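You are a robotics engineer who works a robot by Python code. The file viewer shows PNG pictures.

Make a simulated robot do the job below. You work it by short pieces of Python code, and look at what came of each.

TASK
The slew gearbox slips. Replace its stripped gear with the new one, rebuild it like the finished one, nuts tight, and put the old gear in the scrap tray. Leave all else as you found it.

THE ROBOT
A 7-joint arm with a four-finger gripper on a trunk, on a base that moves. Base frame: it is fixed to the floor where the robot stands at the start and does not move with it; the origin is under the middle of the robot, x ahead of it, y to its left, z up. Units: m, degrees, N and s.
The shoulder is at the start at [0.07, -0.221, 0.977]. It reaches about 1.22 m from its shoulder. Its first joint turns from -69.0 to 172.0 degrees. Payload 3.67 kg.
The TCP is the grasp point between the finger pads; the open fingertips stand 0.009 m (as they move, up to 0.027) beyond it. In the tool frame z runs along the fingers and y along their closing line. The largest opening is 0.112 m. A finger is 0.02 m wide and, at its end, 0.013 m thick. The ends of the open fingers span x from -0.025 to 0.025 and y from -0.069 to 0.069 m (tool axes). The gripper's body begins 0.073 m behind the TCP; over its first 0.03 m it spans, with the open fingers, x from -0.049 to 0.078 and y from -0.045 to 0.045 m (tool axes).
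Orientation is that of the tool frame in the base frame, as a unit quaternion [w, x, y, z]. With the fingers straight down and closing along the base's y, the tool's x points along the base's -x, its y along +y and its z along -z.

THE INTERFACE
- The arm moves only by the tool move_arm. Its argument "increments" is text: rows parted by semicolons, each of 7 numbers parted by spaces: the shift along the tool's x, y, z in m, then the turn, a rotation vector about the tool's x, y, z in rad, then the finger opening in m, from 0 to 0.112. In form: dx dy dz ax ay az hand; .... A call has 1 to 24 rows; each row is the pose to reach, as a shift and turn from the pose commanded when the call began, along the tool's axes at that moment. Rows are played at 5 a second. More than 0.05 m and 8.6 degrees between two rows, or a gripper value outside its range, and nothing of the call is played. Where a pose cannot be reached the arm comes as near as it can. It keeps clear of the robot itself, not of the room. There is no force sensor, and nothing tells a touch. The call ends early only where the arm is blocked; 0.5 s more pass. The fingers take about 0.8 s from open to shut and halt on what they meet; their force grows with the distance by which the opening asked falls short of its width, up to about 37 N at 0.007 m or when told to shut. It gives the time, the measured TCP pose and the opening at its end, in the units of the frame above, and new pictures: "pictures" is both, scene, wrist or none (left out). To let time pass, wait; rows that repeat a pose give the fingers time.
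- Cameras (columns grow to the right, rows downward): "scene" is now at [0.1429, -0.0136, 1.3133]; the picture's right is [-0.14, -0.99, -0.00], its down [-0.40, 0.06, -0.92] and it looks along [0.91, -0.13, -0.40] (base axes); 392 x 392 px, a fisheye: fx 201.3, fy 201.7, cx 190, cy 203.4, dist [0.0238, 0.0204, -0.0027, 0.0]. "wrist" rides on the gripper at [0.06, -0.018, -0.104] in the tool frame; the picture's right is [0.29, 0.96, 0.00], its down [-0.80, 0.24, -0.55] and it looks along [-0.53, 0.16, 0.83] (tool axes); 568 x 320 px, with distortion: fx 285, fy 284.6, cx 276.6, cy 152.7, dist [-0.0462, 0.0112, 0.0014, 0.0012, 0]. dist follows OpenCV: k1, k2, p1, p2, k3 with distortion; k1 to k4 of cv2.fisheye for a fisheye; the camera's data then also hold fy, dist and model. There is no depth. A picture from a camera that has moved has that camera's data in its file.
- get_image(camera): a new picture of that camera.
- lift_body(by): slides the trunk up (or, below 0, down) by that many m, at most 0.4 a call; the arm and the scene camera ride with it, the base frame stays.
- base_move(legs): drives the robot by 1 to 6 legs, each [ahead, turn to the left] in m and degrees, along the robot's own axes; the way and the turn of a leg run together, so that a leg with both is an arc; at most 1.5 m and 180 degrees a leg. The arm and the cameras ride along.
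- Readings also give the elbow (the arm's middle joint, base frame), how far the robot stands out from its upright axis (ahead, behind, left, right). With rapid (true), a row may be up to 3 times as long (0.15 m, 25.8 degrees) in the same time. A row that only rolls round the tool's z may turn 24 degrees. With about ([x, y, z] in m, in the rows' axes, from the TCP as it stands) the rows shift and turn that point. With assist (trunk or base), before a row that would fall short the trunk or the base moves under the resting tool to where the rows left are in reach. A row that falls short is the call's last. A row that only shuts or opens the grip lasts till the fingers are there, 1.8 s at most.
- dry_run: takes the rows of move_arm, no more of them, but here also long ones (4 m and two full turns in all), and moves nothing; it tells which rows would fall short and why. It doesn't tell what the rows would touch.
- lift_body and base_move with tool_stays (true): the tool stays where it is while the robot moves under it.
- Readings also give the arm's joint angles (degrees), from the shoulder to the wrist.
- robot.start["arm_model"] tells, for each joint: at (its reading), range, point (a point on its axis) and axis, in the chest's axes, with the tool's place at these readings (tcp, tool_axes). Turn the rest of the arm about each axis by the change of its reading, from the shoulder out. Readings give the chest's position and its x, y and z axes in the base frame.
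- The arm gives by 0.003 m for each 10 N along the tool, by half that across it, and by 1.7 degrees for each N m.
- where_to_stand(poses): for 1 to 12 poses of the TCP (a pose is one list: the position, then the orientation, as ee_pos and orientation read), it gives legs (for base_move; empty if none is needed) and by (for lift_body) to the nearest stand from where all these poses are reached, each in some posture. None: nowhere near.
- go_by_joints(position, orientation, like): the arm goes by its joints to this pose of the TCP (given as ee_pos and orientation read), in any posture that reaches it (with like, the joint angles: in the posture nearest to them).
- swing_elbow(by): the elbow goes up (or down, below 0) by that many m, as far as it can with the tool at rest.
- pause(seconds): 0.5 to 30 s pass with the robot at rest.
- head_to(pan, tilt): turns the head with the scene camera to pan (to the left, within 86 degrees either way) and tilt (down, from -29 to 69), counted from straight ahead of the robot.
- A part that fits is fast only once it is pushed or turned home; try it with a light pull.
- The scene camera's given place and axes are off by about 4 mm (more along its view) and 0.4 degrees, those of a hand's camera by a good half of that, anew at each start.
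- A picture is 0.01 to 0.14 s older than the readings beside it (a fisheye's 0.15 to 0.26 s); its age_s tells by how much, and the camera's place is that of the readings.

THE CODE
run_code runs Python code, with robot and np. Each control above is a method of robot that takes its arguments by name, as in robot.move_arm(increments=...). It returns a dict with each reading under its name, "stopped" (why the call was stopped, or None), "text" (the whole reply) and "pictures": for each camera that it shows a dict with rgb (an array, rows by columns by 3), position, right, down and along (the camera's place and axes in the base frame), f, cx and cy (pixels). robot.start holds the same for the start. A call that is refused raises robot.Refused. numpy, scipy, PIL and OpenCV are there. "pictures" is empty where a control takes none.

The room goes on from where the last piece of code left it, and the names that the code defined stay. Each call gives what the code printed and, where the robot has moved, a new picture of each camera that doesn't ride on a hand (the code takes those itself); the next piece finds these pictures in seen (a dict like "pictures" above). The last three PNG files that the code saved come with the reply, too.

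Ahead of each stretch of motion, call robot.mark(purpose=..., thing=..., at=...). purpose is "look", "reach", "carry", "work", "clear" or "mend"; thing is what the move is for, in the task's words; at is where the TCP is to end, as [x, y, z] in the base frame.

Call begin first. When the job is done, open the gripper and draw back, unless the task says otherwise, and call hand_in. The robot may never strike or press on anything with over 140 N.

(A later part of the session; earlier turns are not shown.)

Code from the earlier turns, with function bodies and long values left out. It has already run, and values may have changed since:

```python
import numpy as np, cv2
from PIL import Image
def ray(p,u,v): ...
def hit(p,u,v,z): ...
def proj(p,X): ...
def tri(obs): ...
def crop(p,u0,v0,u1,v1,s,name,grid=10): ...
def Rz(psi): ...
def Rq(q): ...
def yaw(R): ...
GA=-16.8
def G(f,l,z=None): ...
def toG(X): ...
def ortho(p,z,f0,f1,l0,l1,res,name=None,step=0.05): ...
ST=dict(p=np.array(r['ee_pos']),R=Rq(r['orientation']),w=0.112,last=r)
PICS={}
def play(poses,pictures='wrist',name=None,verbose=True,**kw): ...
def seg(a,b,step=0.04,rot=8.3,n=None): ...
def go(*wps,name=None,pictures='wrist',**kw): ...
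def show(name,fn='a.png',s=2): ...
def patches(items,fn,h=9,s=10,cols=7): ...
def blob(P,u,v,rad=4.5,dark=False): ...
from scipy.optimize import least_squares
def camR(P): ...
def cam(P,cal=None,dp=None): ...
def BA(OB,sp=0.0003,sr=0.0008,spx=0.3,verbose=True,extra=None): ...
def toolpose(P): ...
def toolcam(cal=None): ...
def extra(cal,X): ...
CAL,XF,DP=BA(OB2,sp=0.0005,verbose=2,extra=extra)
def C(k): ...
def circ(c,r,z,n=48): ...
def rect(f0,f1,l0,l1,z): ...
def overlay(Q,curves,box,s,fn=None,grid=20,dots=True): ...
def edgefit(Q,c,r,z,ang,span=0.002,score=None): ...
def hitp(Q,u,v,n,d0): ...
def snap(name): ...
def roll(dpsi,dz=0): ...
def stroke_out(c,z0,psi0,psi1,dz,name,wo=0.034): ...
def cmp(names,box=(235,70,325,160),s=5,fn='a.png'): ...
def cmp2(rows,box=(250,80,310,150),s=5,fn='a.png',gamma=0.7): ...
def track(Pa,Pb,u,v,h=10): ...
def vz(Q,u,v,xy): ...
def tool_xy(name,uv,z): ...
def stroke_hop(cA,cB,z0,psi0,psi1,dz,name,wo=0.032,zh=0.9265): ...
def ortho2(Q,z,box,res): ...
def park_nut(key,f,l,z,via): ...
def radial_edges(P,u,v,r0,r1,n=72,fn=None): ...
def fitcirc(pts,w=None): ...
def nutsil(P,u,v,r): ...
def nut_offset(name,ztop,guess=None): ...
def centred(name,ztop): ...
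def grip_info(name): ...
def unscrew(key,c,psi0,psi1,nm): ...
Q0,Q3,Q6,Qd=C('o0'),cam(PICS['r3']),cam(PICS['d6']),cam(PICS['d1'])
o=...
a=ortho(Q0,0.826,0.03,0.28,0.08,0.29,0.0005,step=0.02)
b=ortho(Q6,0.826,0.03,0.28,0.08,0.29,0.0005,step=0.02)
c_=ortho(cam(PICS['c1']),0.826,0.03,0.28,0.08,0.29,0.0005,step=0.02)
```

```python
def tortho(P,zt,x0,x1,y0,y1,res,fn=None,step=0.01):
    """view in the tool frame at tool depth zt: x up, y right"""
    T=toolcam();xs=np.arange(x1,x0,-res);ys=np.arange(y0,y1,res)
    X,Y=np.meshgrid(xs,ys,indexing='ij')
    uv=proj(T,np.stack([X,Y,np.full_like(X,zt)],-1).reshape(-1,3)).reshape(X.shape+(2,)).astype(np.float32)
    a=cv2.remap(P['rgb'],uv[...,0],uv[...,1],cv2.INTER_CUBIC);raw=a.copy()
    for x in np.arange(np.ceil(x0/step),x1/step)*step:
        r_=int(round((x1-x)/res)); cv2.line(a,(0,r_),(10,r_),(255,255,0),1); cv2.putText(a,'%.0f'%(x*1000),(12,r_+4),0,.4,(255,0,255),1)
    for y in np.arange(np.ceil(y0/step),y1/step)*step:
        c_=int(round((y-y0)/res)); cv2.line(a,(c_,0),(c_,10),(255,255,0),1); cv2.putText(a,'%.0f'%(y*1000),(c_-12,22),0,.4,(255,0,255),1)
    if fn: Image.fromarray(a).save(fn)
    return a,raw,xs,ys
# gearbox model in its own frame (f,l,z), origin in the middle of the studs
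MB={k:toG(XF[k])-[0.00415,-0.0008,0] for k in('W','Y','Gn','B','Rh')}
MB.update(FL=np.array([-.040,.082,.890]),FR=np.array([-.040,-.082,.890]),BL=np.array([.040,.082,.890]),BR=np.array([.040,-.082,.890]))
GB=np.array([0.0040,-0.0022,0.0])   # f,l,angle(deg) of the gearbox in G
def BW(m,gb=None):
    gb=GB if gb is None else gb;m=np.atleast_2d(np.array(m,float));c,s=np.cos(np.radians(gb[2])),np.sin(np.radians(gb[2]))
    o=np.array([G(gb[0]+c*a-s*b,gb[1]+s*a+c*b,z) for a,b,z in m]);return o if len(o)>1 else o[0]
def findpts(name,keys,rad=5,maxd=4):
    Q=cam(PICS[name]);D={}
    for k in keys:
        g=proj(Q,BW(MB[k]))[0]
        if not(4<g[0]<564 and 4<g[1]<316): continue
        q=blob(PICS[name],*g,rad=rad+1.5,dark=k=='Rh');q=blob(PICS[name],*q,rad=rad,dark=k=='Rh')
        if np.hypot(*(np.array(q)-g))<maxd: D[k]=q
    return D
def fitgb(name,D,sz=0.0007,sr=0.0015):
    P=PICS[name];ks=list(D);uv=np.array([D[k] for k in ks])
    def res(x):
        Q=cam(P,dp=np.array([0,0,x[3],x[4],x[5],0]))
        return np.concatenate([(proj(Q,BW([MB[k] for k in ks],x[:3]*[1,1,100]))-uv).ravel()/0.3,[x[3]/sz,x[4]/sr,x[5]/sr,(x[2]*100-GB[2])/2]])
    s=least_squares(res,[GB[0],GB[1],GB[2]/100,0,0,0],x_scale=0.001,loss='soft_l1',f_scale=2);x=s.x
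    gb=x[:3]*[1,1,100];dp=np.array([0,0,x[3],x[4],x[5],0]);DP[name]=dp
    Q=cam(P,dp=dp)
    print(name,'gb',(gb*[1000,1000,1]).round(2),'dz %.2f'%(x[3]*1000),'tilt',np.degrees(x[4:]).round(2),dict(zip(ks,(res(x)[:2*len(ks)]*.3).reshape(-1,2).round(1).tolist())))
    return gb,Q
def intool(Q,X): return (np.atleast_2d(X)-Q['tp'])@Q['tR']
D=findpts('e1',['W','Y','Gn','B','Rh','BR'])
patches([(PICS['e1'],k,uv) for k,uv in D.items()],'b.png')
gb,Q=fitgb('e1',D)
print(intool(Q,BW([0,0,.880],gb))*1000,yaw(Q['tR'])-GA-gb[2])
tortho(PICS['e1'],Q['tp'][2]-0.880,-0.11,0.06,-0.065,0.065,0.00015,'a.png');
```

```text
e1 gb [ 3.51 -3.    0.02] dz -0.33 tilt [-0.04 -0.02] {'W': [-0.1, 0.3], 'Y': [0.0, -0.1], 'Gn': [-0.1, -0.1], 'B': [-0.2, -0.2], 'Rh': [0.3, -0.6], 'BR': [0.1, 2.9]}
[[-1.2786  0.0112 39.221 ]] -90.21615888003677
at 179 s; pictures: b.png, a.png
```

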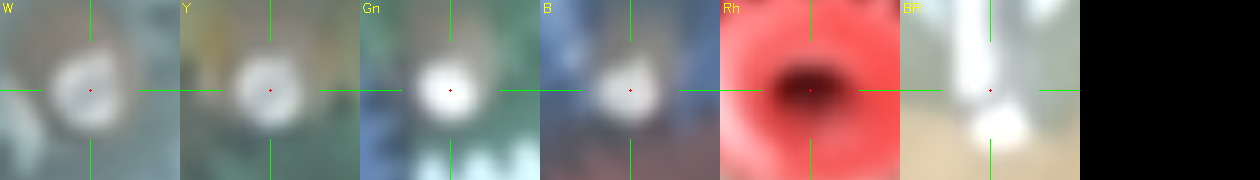

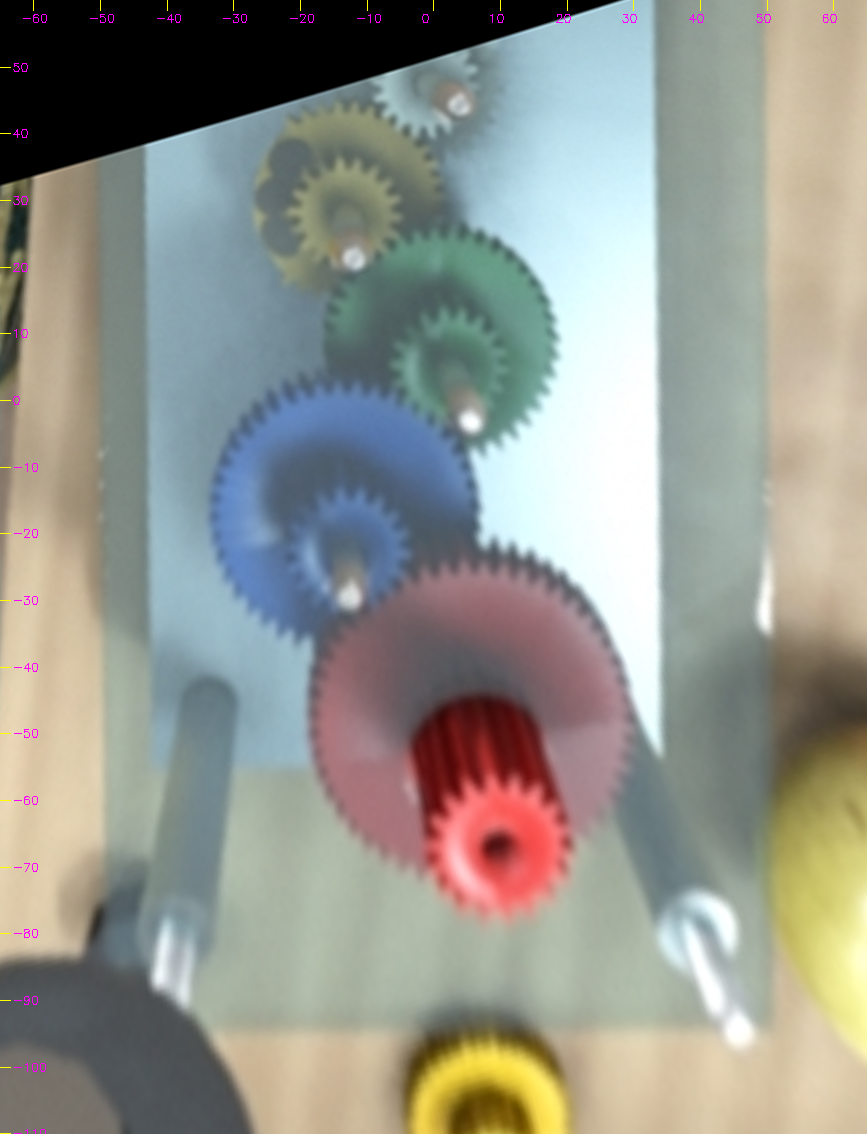

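```python
p=ST['p']+ST['R']@[-0.0013,0.0002,0];p[2]=0.885
go(dict(p=p,psi=-106.45,n=3),dict(w=0.088,n=1),name='e2')
show('e2','a.png')
D=findpts('e2',['W','Y','Gn','B','Rh']);gb,Q=fitgb('e2',D)
print(intool(Q,BW([0,0,.880],gb))*1000,yaw(Q['tR'])-GA-gb[2])
tortho(PICS['e2'],Q['tp'][2]-0.880,-0.07,0.07,-0.065,0.065,0.00015,'b.png');
```

```text
t 180.9 G [  2.4  -4.3 886. ] err mm [-2.  -0.4  1. ] deg [-0.14  0.18  0.19] w 0.0994 j [115.4, 15.5, 82.0, 118.0, 111.7, 78.3, 3.0]
e2 gb [ 4.31 -1.29 -0.04] dz 0.32 tilt [-0.01  0.  ] {'Gn': [0.0, -0.0], 'Rh': [-0.0, 0.1]}
[[2.9754 1.6453 6.5533]] -89.51764840347172
at 181 s; pictures: scene, a.png, b.png
```

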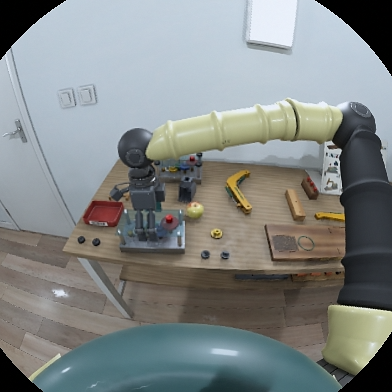

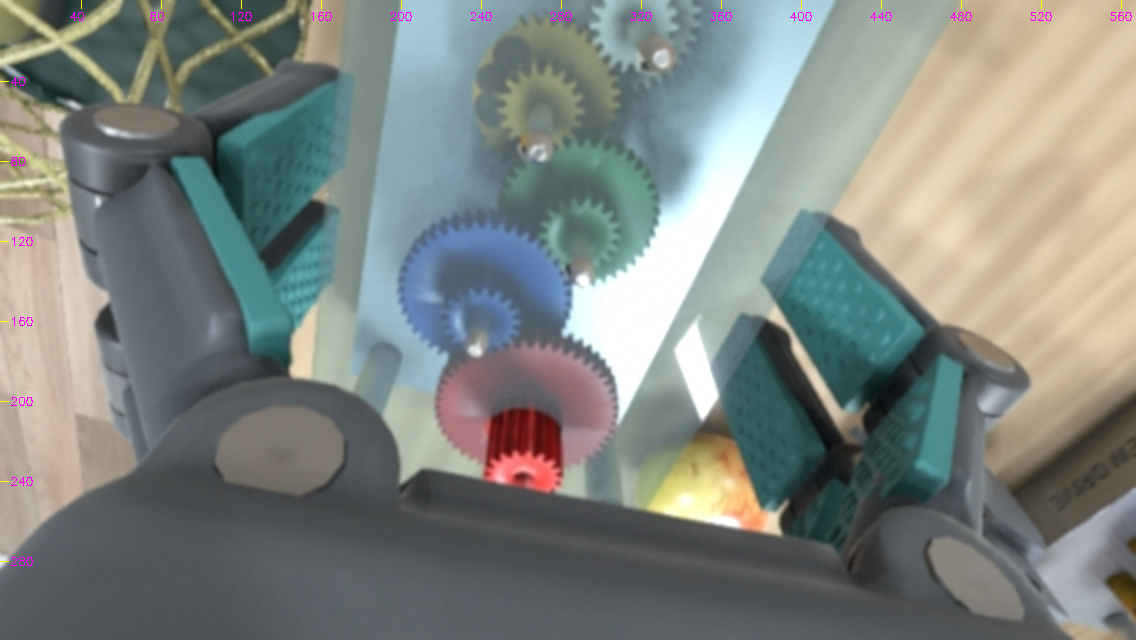

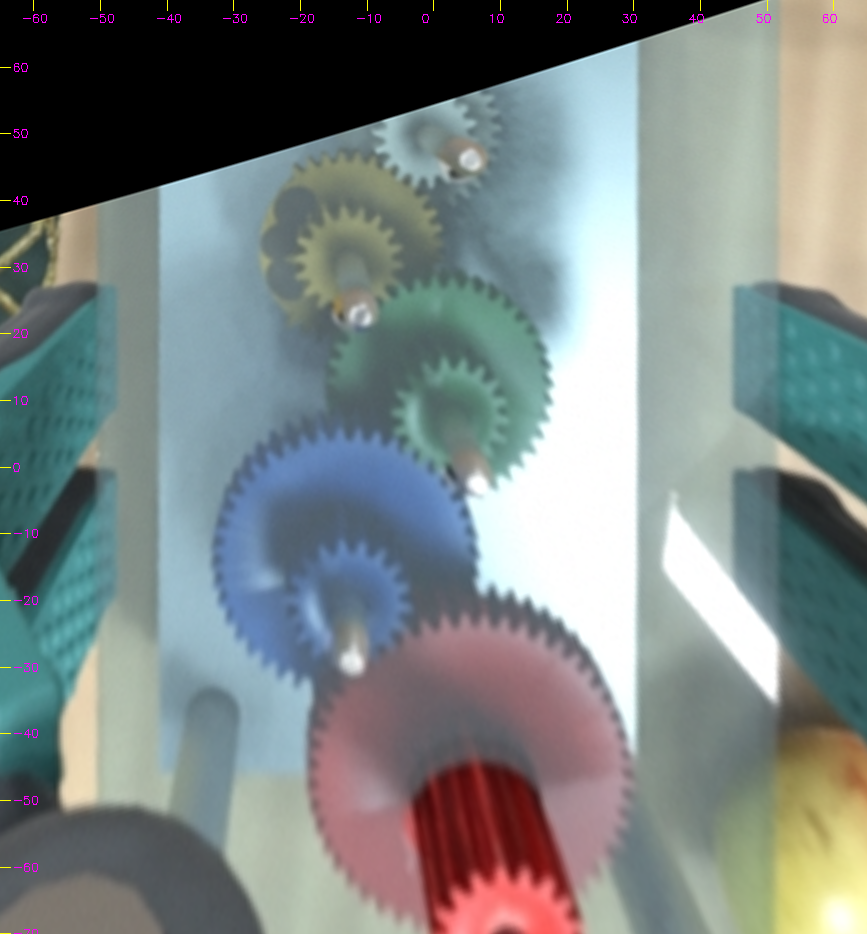

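```python
def findpts(name,keys,rad=5,maxd=10):
    Q=cam(PICS[name]);D={};P=PICS[name]
    g=P['rgb'].astype(np.float32).min(2)
    for k in keys:
        q0=proj(Q,BW(MB[k]))[0]
        if not(6<q0[0]<562 and 6<q0[1]<314): continue
        dist=np.linalg.norm(BW(MB[k])-Q['position']);r_=285*0.0017/dist
        gg=g if k!='Rh' else -P['rgb'][...,0].astype(np.float32)
        dog=cv2.GaussianBlur(gg,(0,0),r_*0.7)-cv2.GaussianBlur(gg,(0,0),r_*1.6)
        yy,xx=np.mgrid[0:320,0:568];m=np.hypot(xx-q0[0],yy-q0[1])<maxd
        i=np.argmax(np.where(m,dog,-1e9));v,u=divmod(i,568)
        D[k]=blob(P,u,v,rad=r_+2.2,dark=k=='Rh')
    return D
D=findpts('e2',['W','Y','Gn','B']);patches([(PICS['e2'],k,uv) for k,uv in D.items()],'c.png');gb,Q=fitgb('e2',D,sz=0.002)
print(intool(Q,BW([0,0,.880],gb))*1000,yaw(Q['tR'])-GA-gb[2]);De2=D
robot.mark(purpose='carry',thing='cover',at=list(G(0.229,0.159,0.818)))
pC=ST['p'].copy()
go(dict(p=pC+[0,0,0.006],n=2),name='e3')
show('e3','a.png')
```

```text
e2 gb [ 3.27 -3.35  0.1 ] dz -1.59 tilt [0.01 0.01] {'W': [0.1, -0.0], 'Y': [-0.1, 0.4], 'Gn': [0.0, -0.8], 'B': [-0.1, 0.1]}
[[0.912  0.5856 4.6493]] -89.65820015735649
t 181.6 G [  3.5  -4.2 890.8] err mm [-1.  -0.6 -0.2] deg [-0.14  0.18  0.19] w 0.0994 j [115.7, 15.5, 82.4, 117.7, 112.2, 78.6, 2.8]
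at 182 s; pictures: scene, c.png, a.png
```

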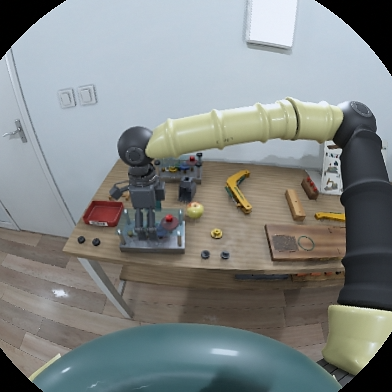

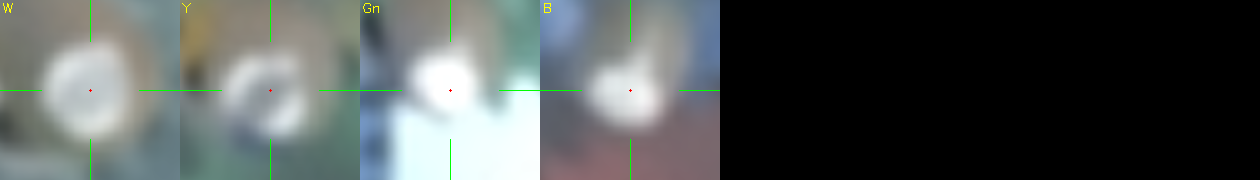

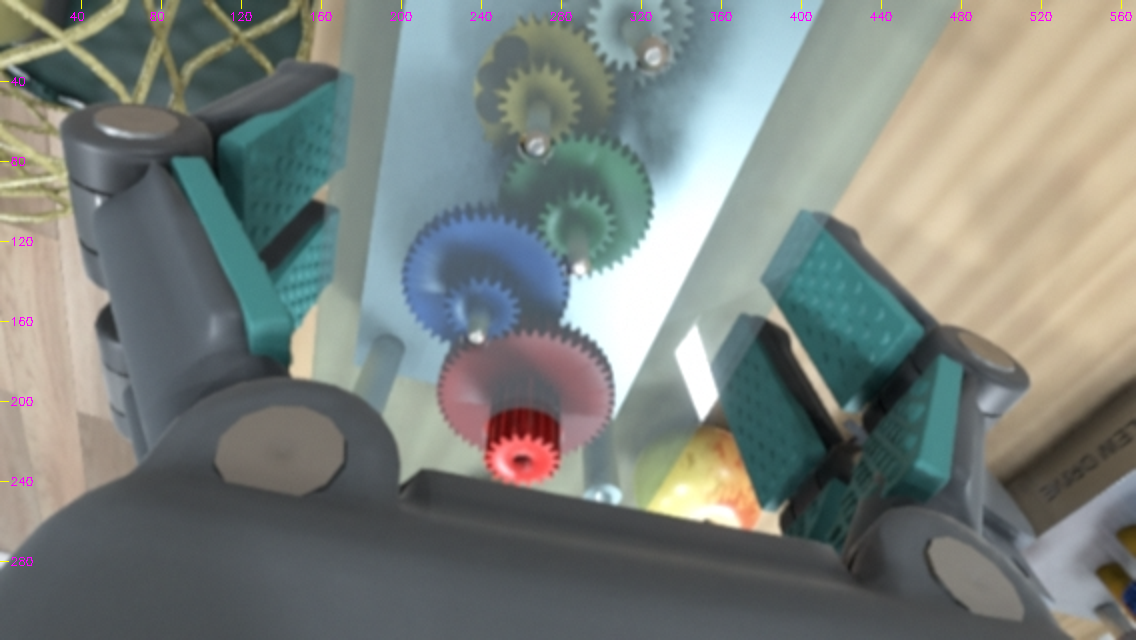

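```python
go(dict(p=pC+[0,0,0.022],n=2),name='e4')
pR=G(0.229,0.158,0.8215)
go(dict(p=pC+[0,0,0.05],n=1),dict(p=G(0.16,0.11,0.935),psi=-109,n=5),dict(p=[*pR[:2],0.90],psi=-110.2,n=3),dict(p=[*pR[:2],0.86],n=2),name='e5')
show('e4','a.png');show('e5','b.png')
Q=cam(PICS['e5']);ortho(Q,0.813,0.12,0.32,0.04,0.28,0.0003,'c.png',step=0.02);
```

```text
t 182.4 G [  3.9  -3.3 906.1] err mm [-0.3  0.1 -0.9] deg [-0.14  0.18  0.19] w 0.0994 j [116.6, 15.6, 83.3, 117.0, 113.6, 79.6, 2.2]
t 185.1 G [229.1 157.6 860.6] err mm [ 0.  -0.4  0.6] deg [-0.16  0.03  0.25] w 0.0994 j [107.8, -6.2, 78.7, 73.1, 110.8, 83.2, -15.6]
at 185 s; pictures: scene, a.png, b.png, c.png
```

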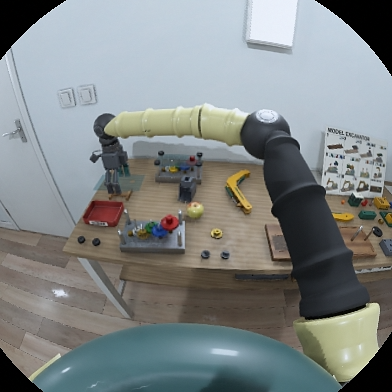

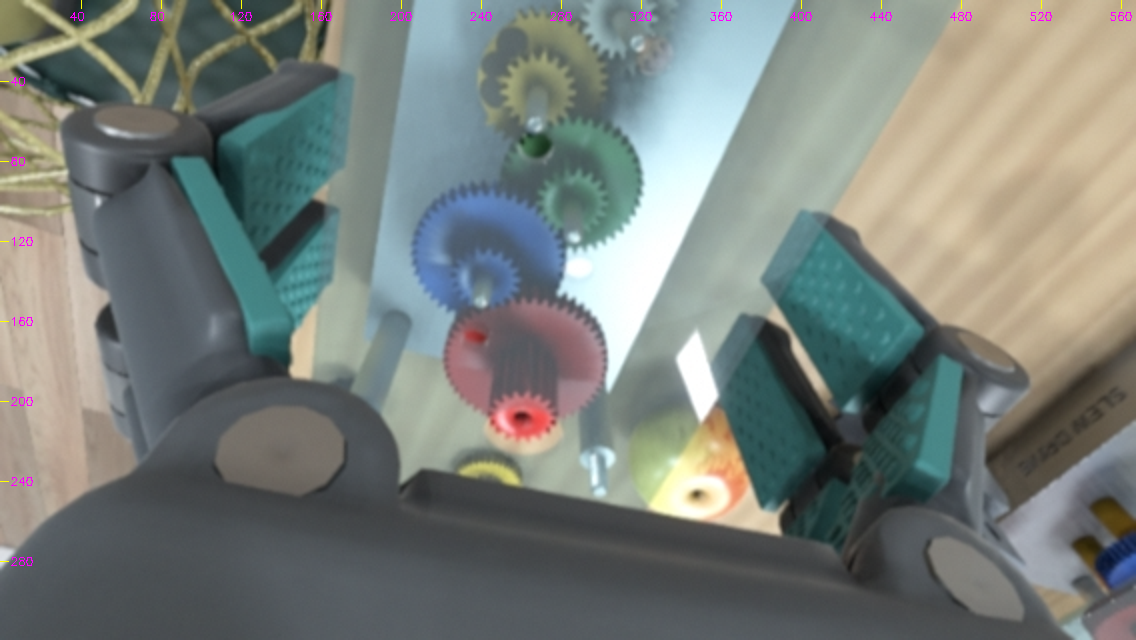

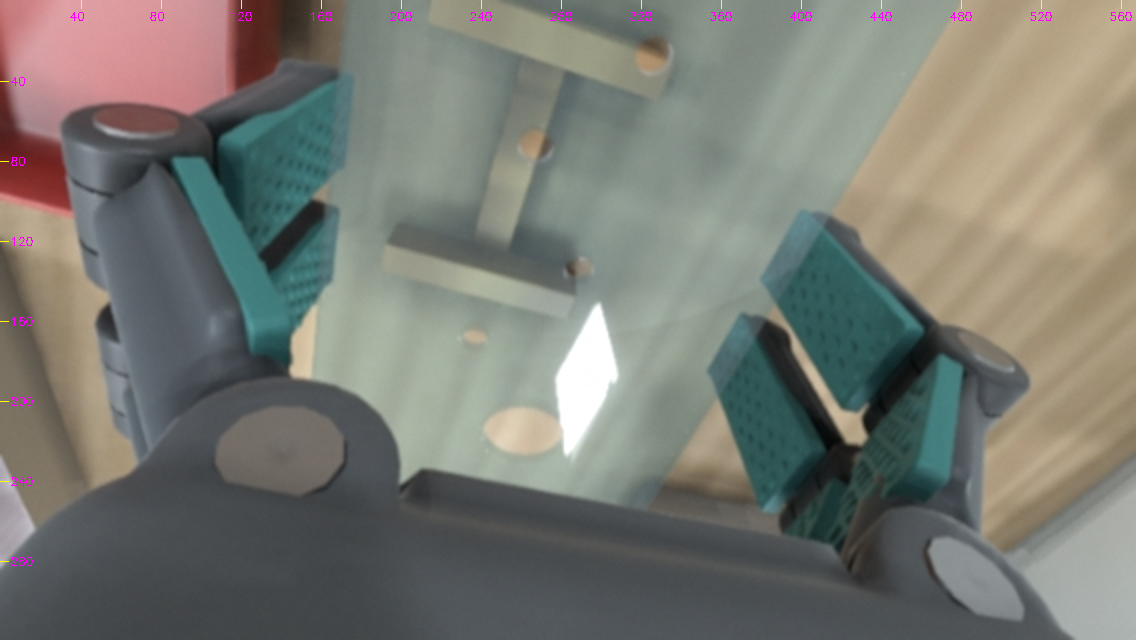

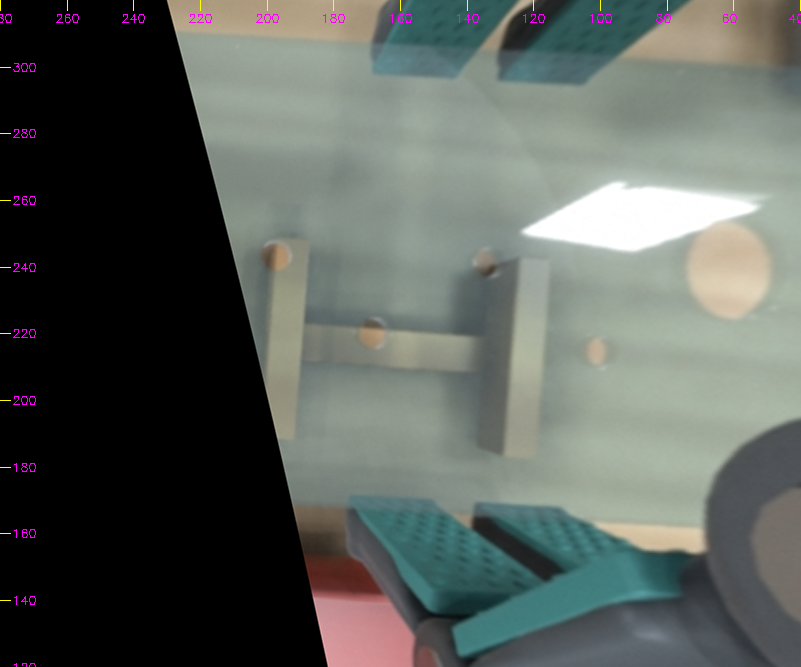

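```python
pR=G(0.2285,0.158,0.8205)
go(dict(p=[*pR[:2],0.832],n=2),dict(p=pR,n=2),name='e6')
COV=dict(p=ST['p'].copy(),psi=ST['psi'])
robot.mark(purpose='clear',thing='cover',at=[*pR[:2],0.88])
go(dict(w=0.112,n=1),dict(p=pR+[0,0,0.015],n=1),dict(p=pR+[0,0,0.05],n=1),name='e7')
show('e6','a.png');show('e7','b.png')
```

```text
t 186.1 G [228.6 159.7 822.1] err mm [0.6 1.6 1.6] deg [-0.04  0.25  0.41] w 0.0994 j [105.7, -6.5, 77.2, 73.8, 109.4, 81.1, -14.9]
t 187.6 G [231.4 158.6 868.6] err mm [ 3.  -0.3 -1.9] deg [-0.04  0.25  0.25] w 0.112 j [108.1, -6.4, 79.2, 72.4, 111.2, 83.8, -15.8]
at 188 s; pictures: scene, a.png, b.png
```

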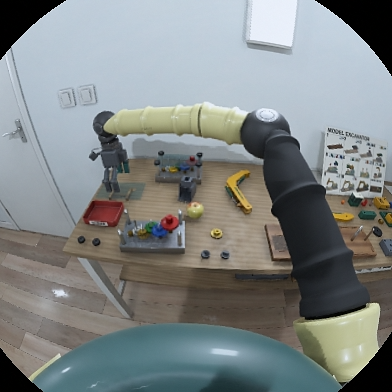

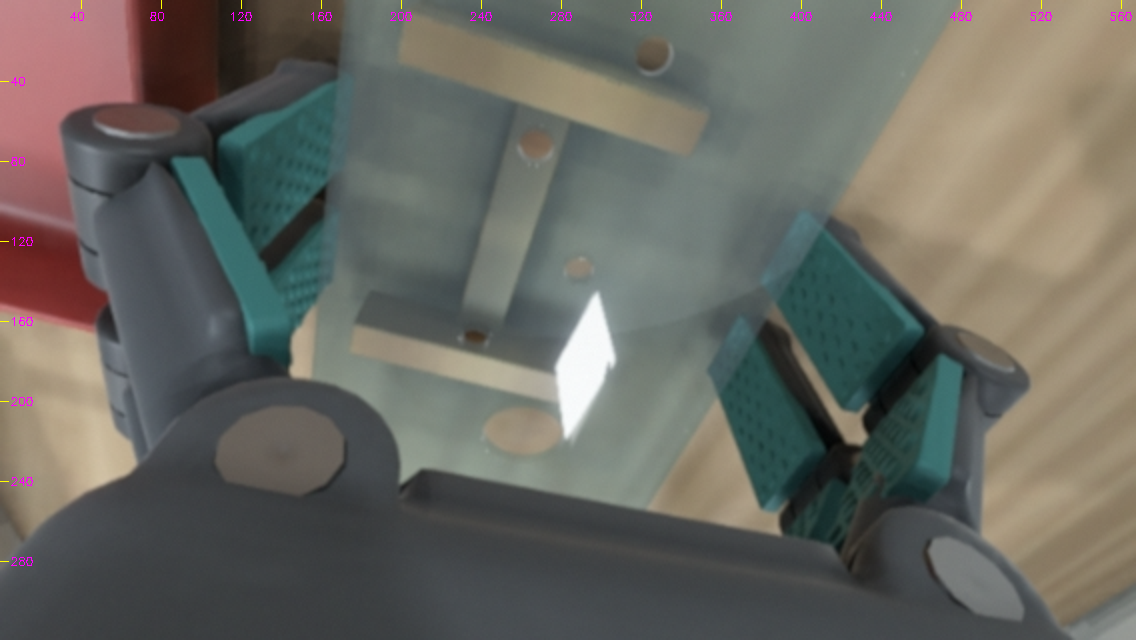

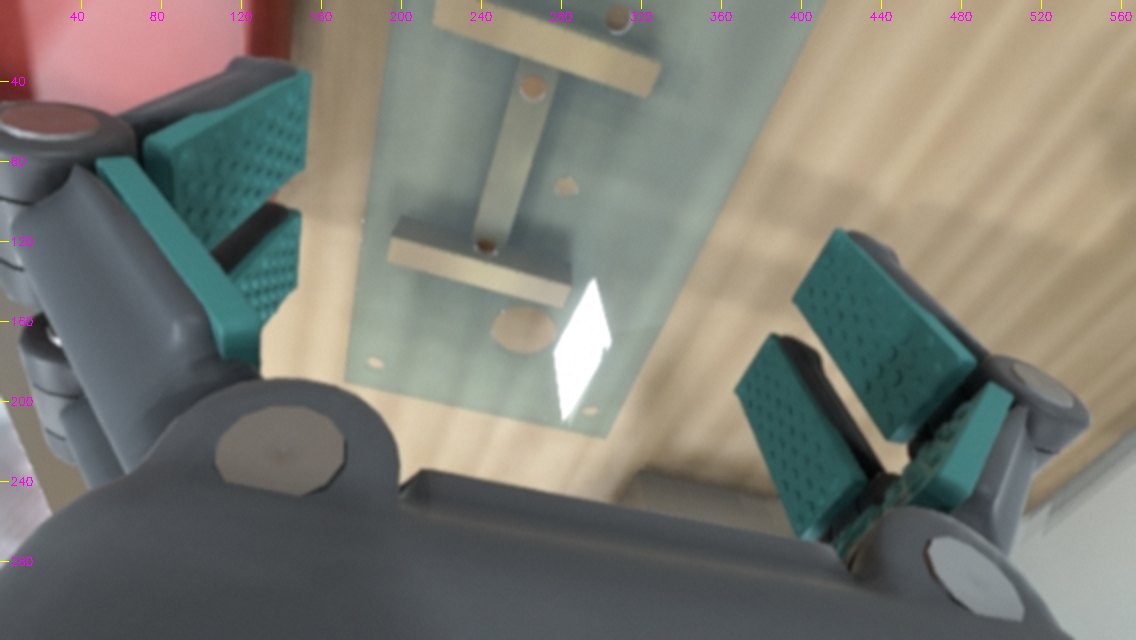

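```python
GB=np.array([0.0034,-0.0031,0.05])
GB0=np.array([0.00415,-0.0008,0.0])
D=findpts('e1',['W','Y','Gn','B']);gb1,Qe1=fitgb('e1',D);gb2,Qe2=fitgb('e2',De2,sz=0.002)
RW=dict(W=.017,Y=.019,Gn=.021,B=.023,Rh=.026)
def gearcurves(gb,Z):
    M=[]
    for k,(zw,zp) in Z.items():
        c=BW(MB[k],gb)
        M+=[(circ(c,RW[k],zw,60),(255,0,0)),(circ(c,.010,zp,36),(0,255,255))]
    return M
Z=dict(W=(.834,.845),Y=(.842,.853),Gn=(.850,.861),B=(.858,.869),Rh=(.866,.8945))
overlay(Qe2,gearcurves(gb2,Z),(190,0,360,250),5,'a.png')
overlay(C('o1'),gearcurves(GB0,Z),(140,10,360,135),6,'b.png')
overlay(C('o3'),gearcurves(GB0,Z),(100,0,345,90),6,'c.png');
```

```text
e1 gb [ 3.55 -2.88  0.16] dz -0.57 tilt [ 0. -0.] {'W': [-0.1, 0.1], 'Y': [0.0, -0.1], 'Gn': [0.1, -0.0], 'B': [0.0, -0.0]}
e2 gb [ 3.27 -3.35  0.1 ] dz -1.59 tilt [0.01 0.01] {'W': [0.1, -0.0], 'Y': [-0.1, 0.4], 'Gn': [0.0, -0.8], 'B': [-0.1, 0.1]}
at 188 s; pictures: a.png, b.png, c.png
```

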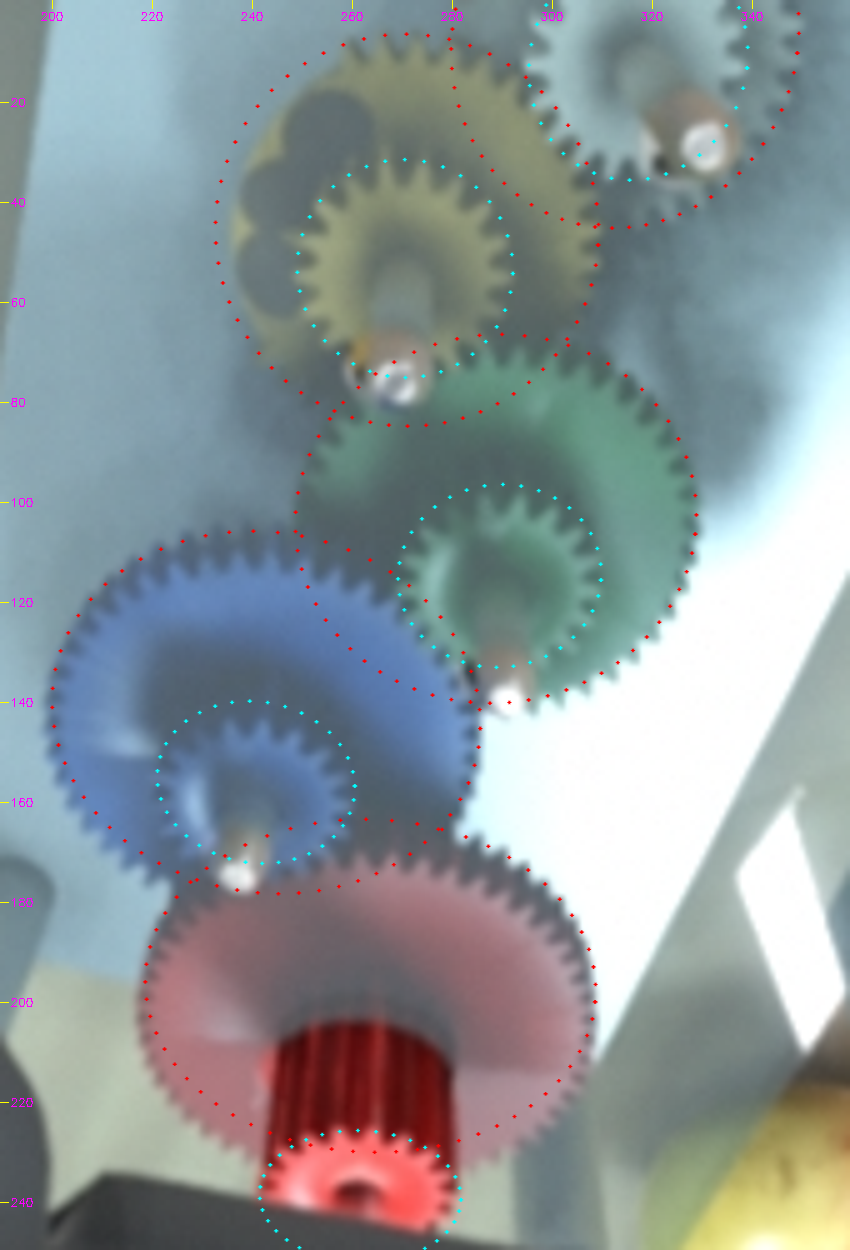

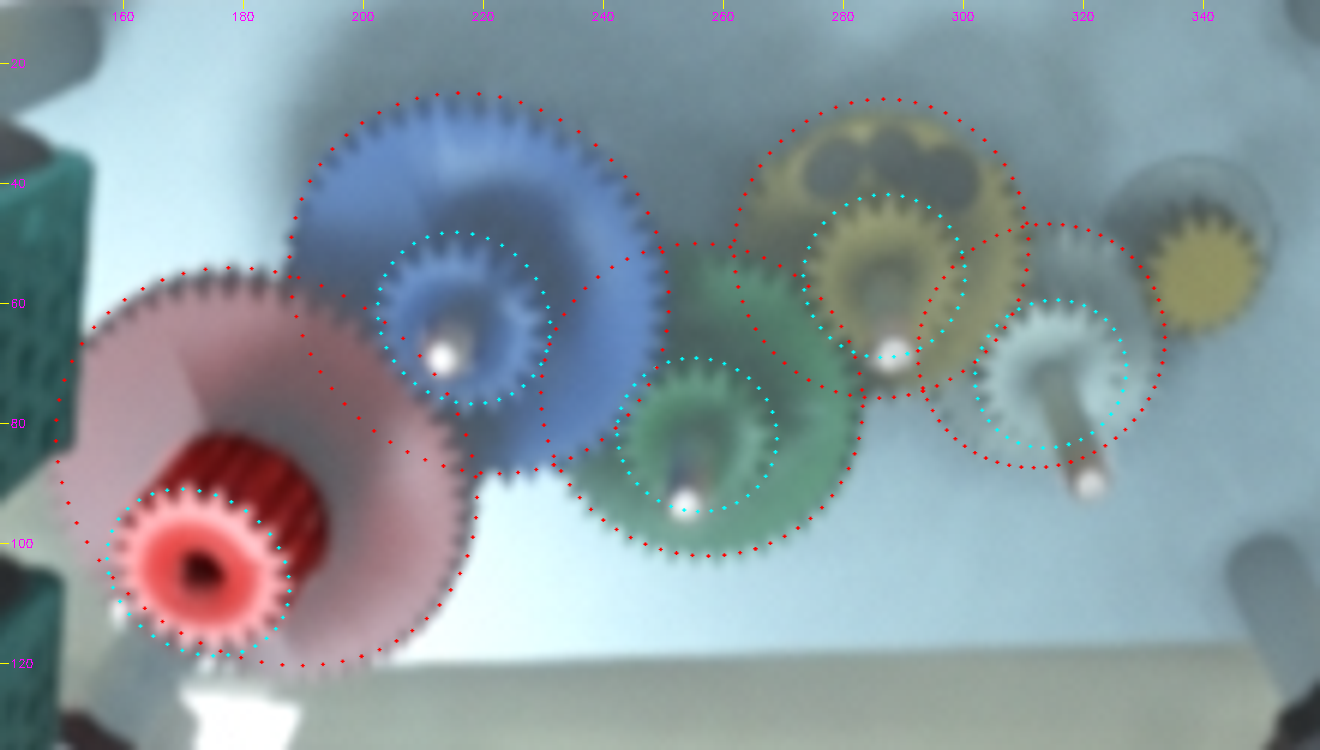

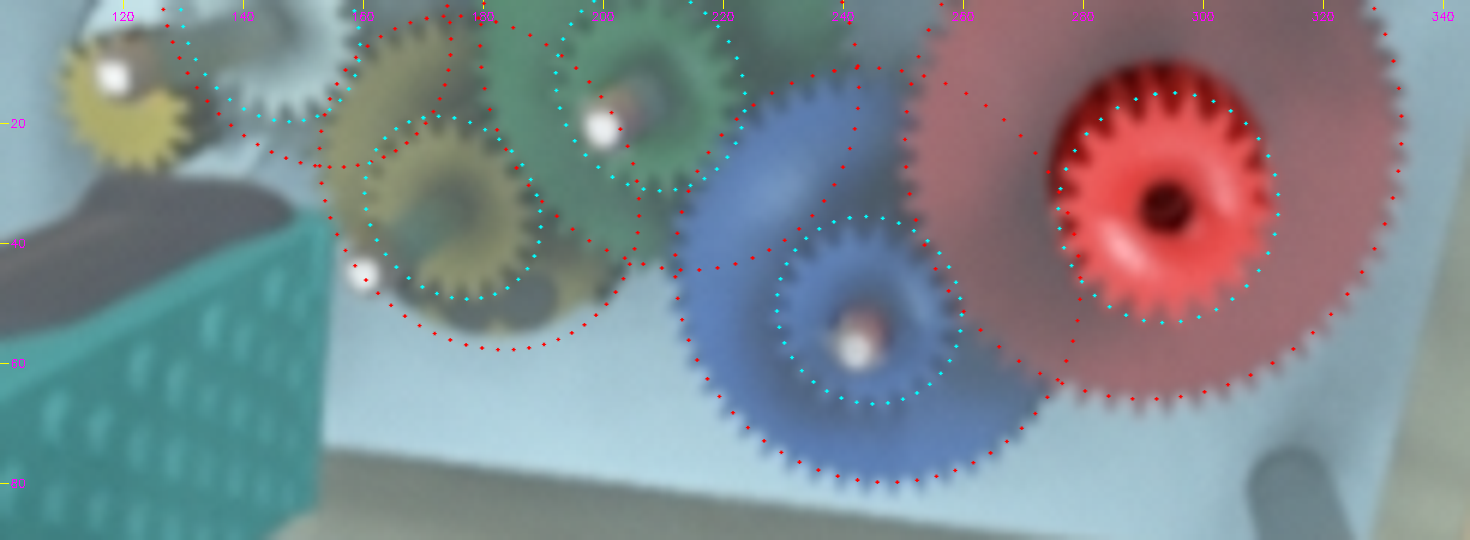

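```python
def clearance(k,psi,wo=0.024,x0=0):
    R=Rz(psi);c=BW(MB[k]);m=1e9;who=None
    for j in MB:
        if j==k: continue
        r_=.002 if j in('W','Y','Gn','B','Rh') else .005
        d=R.T@(BW(MB[j])-c);x,y=abs(d[0]+x0),abs(d[1])
        dx=max(.005-x,x-.025,0);dy=max(.0083-y,y-(wo/2+.0128),0)
        e=np.hypot(dx,dy)-r_
        if e<m:m,who=e,j
    return m*1000,who
for k in('Rh','B','Gn','Y'):
    L=[(round(clearance(k,s)[0],1),s) for s in np.arange(-200,60,1.)]
    pk=[L[i] for i in range(1,len(L)-1) if L[i][0]>0.5 and L[i][0]>=L[i-1][0] and L[i][0]>L[i+1][0]]
    print(k,[(float(a),float(b),[float(round(clearance(k,b+d)[0],1)) for d in(-6,-3,3,6)]) for a,b in pk])
```

```text
Rh [(8.5, -161.0, [7.3, 7.9, 7.7, 7.2]), (10.2, -71.0, [8.3, 9.4, 9.0, 8.0]), (8.5, 19.0, [7.3, 7.9, 7.7, 7.2])]
B [(6.1, -146.0, [4.2, 5.2, 5.6, 5.0]), (5.4, -53.0, [4.1, 4.7, 4.8, 4.1]), (6.1, 34.0, [4.2, 5.2, 5.6, 5.0])]
Gn [(3.0, -157.0, [1.9, 2.5, 2.3, 1.9]), (3.6, -63.0, [2.9, 3.3, 2.4, 1.4]), (3.0, 23.0, [1.9, 2.5, 2.3, 1.9])]
Y [(1.9, -151.0, [-0.4, 0.9, 1.6, 1.2]), (1.3, -57.0, [-0.2, 0.3, 0.8, 0.3]), (1.9, 29.0, [-0.4, 0.9, 1.6, 1.2])]
at 188 s; pictures: none, as the robot has not moved
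```

```python
cR=BW(MB['Rh'])[:2]
robot.mark(purpose='reach',thing='red gear',at=[*cR,0.908])
go(dict(p=G(0.215,0.145,0.91),n=1),dict(p=G(0.15,0.08,0.95),psi=-95,w=0.08,n=3),dict(p=[*cR,0.95],psi=-73,w=0.032,n=5),dict(p=[*cR,0.932],psi=-71,w=0.030,n=2),name='g1')
show('g1','a.png')
D=findpts('g1',['W','Y','Gn','B','Rh','FL','FR','BL','BR']);patches([(PICS['g1'],k,uv) for k,uv in D.items()],'b.png')
```

```text
t 190.3 G [ 10.3 -56.7 932.5] err mm [ 0.  -0.2  0.5] deg [ 0.16  0.03 -0.2 ] w 0.0304 j [113.4, 22.4, 88.7, 119.3, 112.7, 86.1, -34.8]
at 190 s; pictures: scene, a.png, b.png
```

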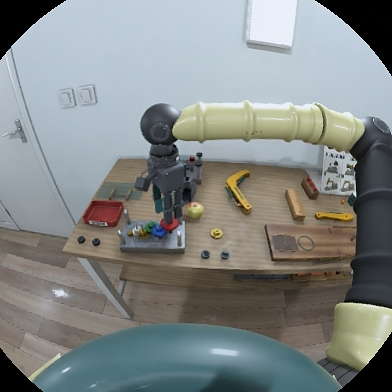

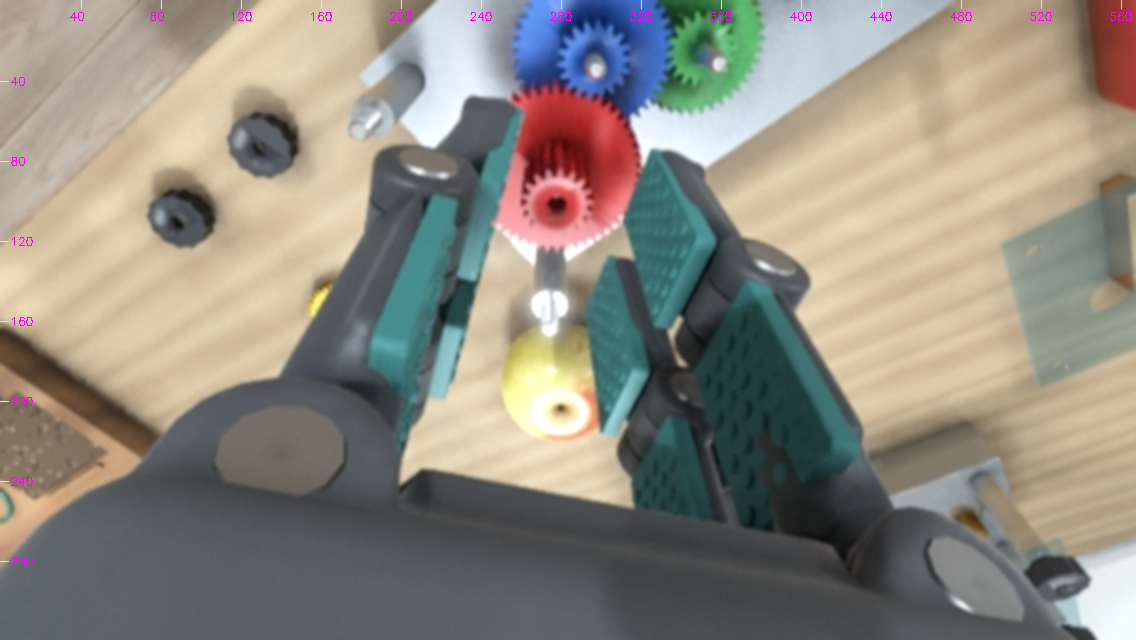

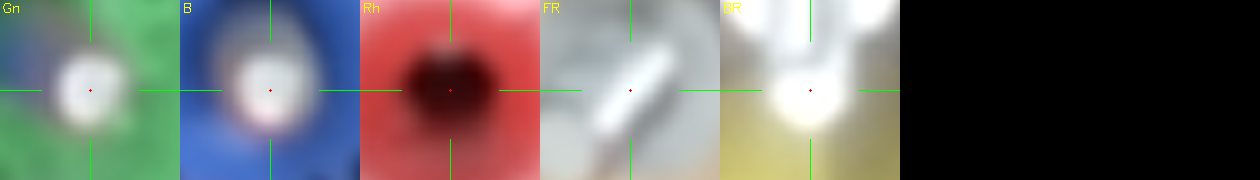

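```python
D={k:D[k] for k in('Gn','B','Rh','BR')};D['FR']=(178.8,64.8)
gb,Q=fitgb('g1',D)
d=intool(Q,BW(MB['Rh'],gb))[0];print(d*1000,tool_xy('g1',D['Rh'],MB['Rh'][2])[0]*1000)
XC=np.array([-0.0004,0.0002])
def over(d,z):
    p=ST['p']+ST['R']@[d[0]-XC[0],d[1]-XC[1],0];p[2]=z;return p
go(dict(p=over(d,0.9075),w=0.028,n=2),dict(w=0.008,n=1),name='g2')
show('g2','a.png');crop(PICS['g2'],220,10,380,170,6,'b.png')
```

```text
g1 gb [ 3.57 -3.37  0.33] dz 0.23 tilt [-0. -0.] {'Gn': [0.1, 0.1], 'B': [-0.1, -0.0], 'Rh': [0.0, -0.1], 'BR': [0.0, 0.1], 'FR': [0.0, 0.0]}
[-0.5509  0.1686 39.8098] [-0.5249  0.1507 39.5829]
t 191.8 G [ 11.1 -55.8 907.9] err mm [1.  0.7 0.4] deg [ 0.13  0.19 -0.2 ] w 0.0133 j [112.1, 22.1, 87.0, 120.2, 110.7, 84.5, -34.1]
at 192 s; pictures: scene, a.png, b.png
```

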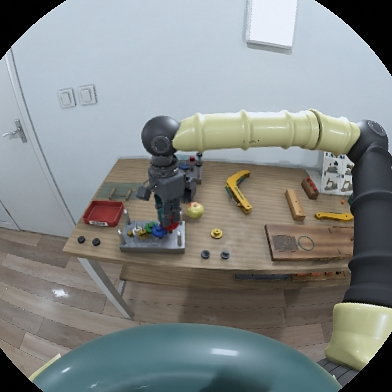

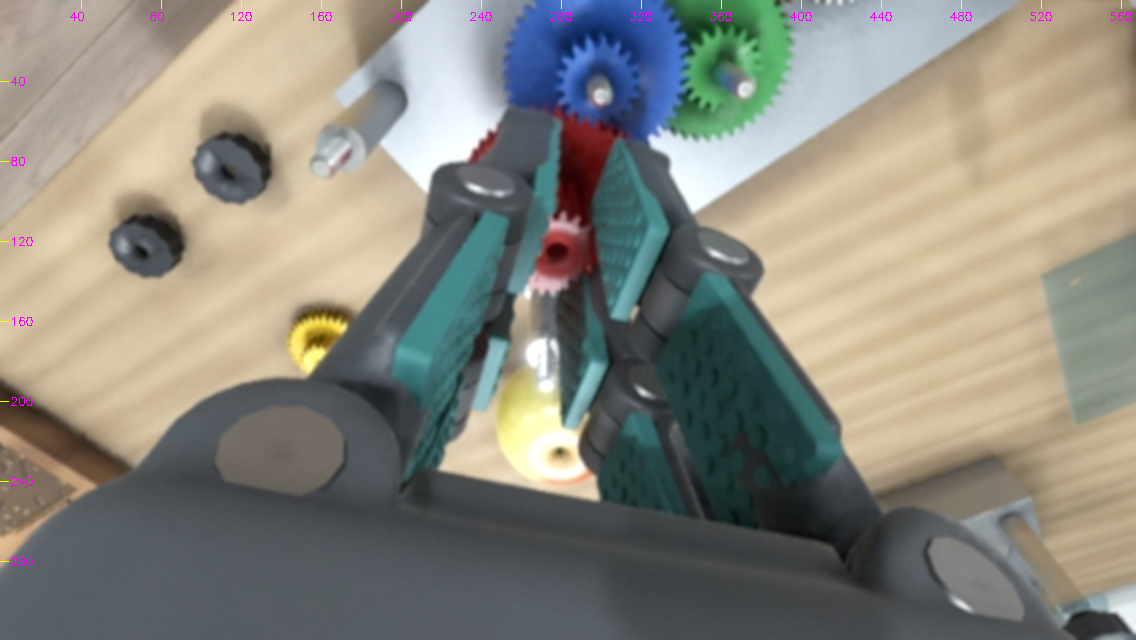

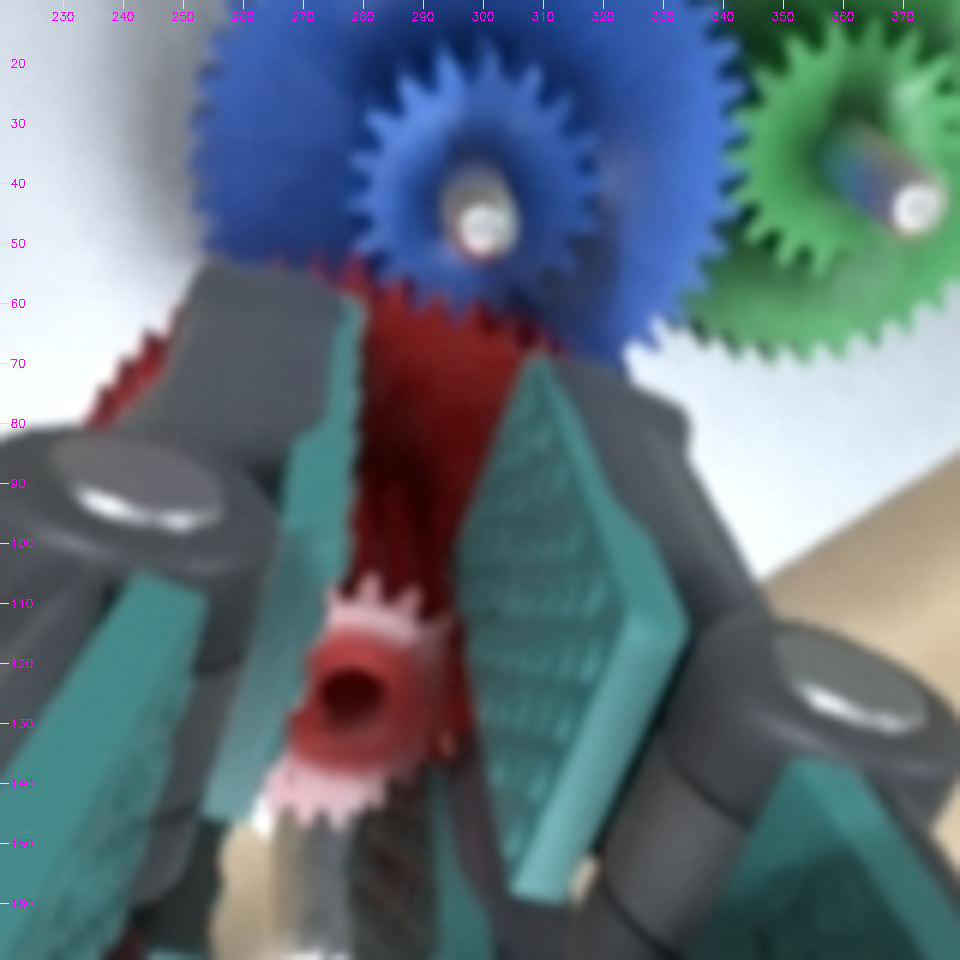

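```python
D=findpts('g2',['Gn','B','BR']);D['FR']=blob(PICS['g2'],160.5,83,7);patches([(PICS['g2'],k,uv) for k,uv in D.items()],'c.png')
gb,Q=fitgb('g2',D);print(intool(Q,BW(MB['Rh'],gb))*1000)
GEAR={'Rh':dict(p=ST['p'].copy(),psi=ST['psi'],ref='g2')}
robot.mark(purpose='carry',thing='red gear',at=list(G(0.19,0.0,0.842)))
p0=ST['p'].copy()
go(dict(p=p0+[0,0,0.010],n=2),dict(p=p0+[0,0,0.026],n=2),name='g3')
show('g3','a.png')
```

```text
g2 gb [ 4.11 -3.28  0.37] dz -0.66 tilt [0.04 0.03] {'Gn': [0.0, 0.2], 'B': [0.0, 0.4], 'BR': [0.8, -0.9], 'FR': [-0.6, -0.2]}
[[-1.1283 -0.1832 14.049 ]]
t 193.0 G [ 10.9 -56.2 932.6] err mm [ 0.7  0.3 -0.9] deg [ 0.13  0.19 -0.2 ] w 0.0133 j [113.7, 22.4, 88.4, 119.3, 112.9, 85.8, -34.9]
at 193 s; pictures: scene, c.png, a.png
```

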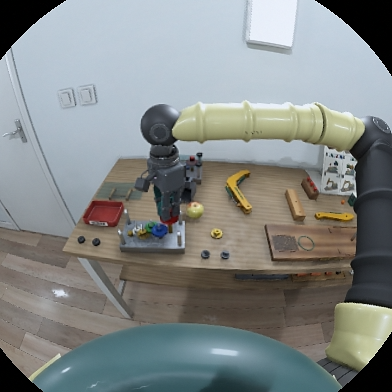

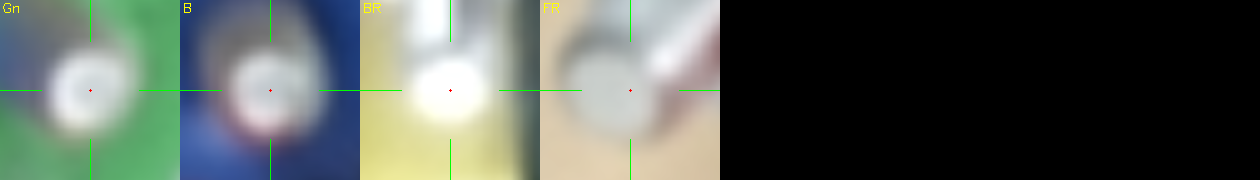

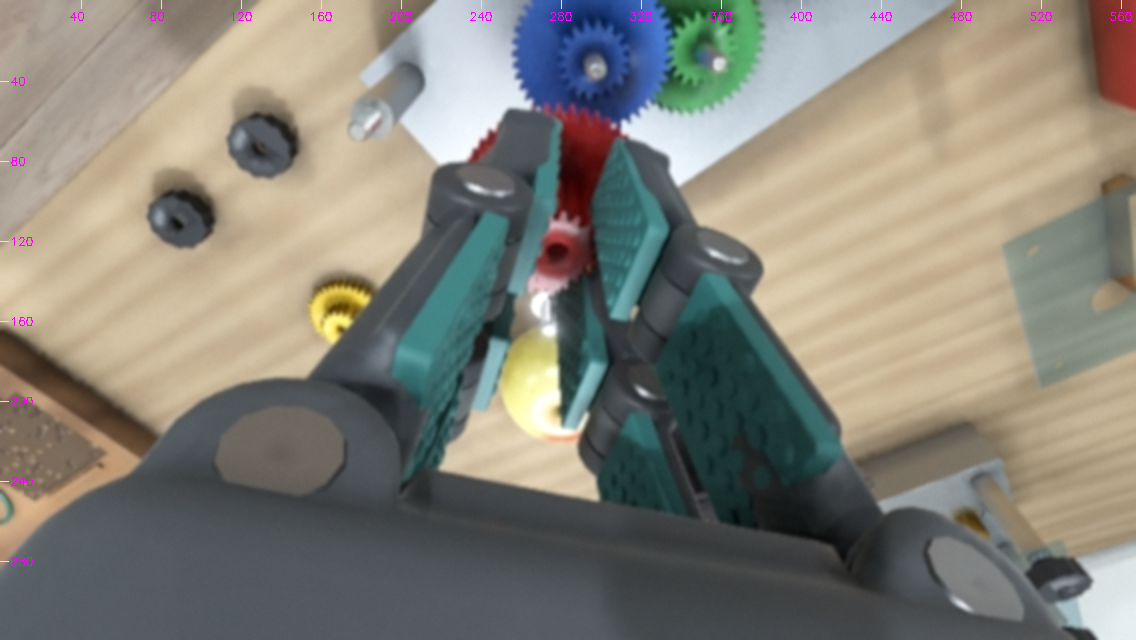

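```python
go(dict(p=p0+[0,0,0.048],n=1),dict(p=G(0.185,-0.003,0.965),psi=-38,n=5),name='g4')
show('g4','a.png')
S=robot.get_image(camera='scene')['pictures']['scene'];crop(S,110,140,220,260,9,'b.png')
```

```text
t 194.8 G [185.   -3.9 962. ] err mm [-0.2 -0.9 -3. ] deg [0.4  0.1  0.08] w 0.0133 j [108.4, 13.0, 90.6, 92.0, 108.4, 93.8, -84.1]
at 195 s; pictures: scene, a.png, b.png
```

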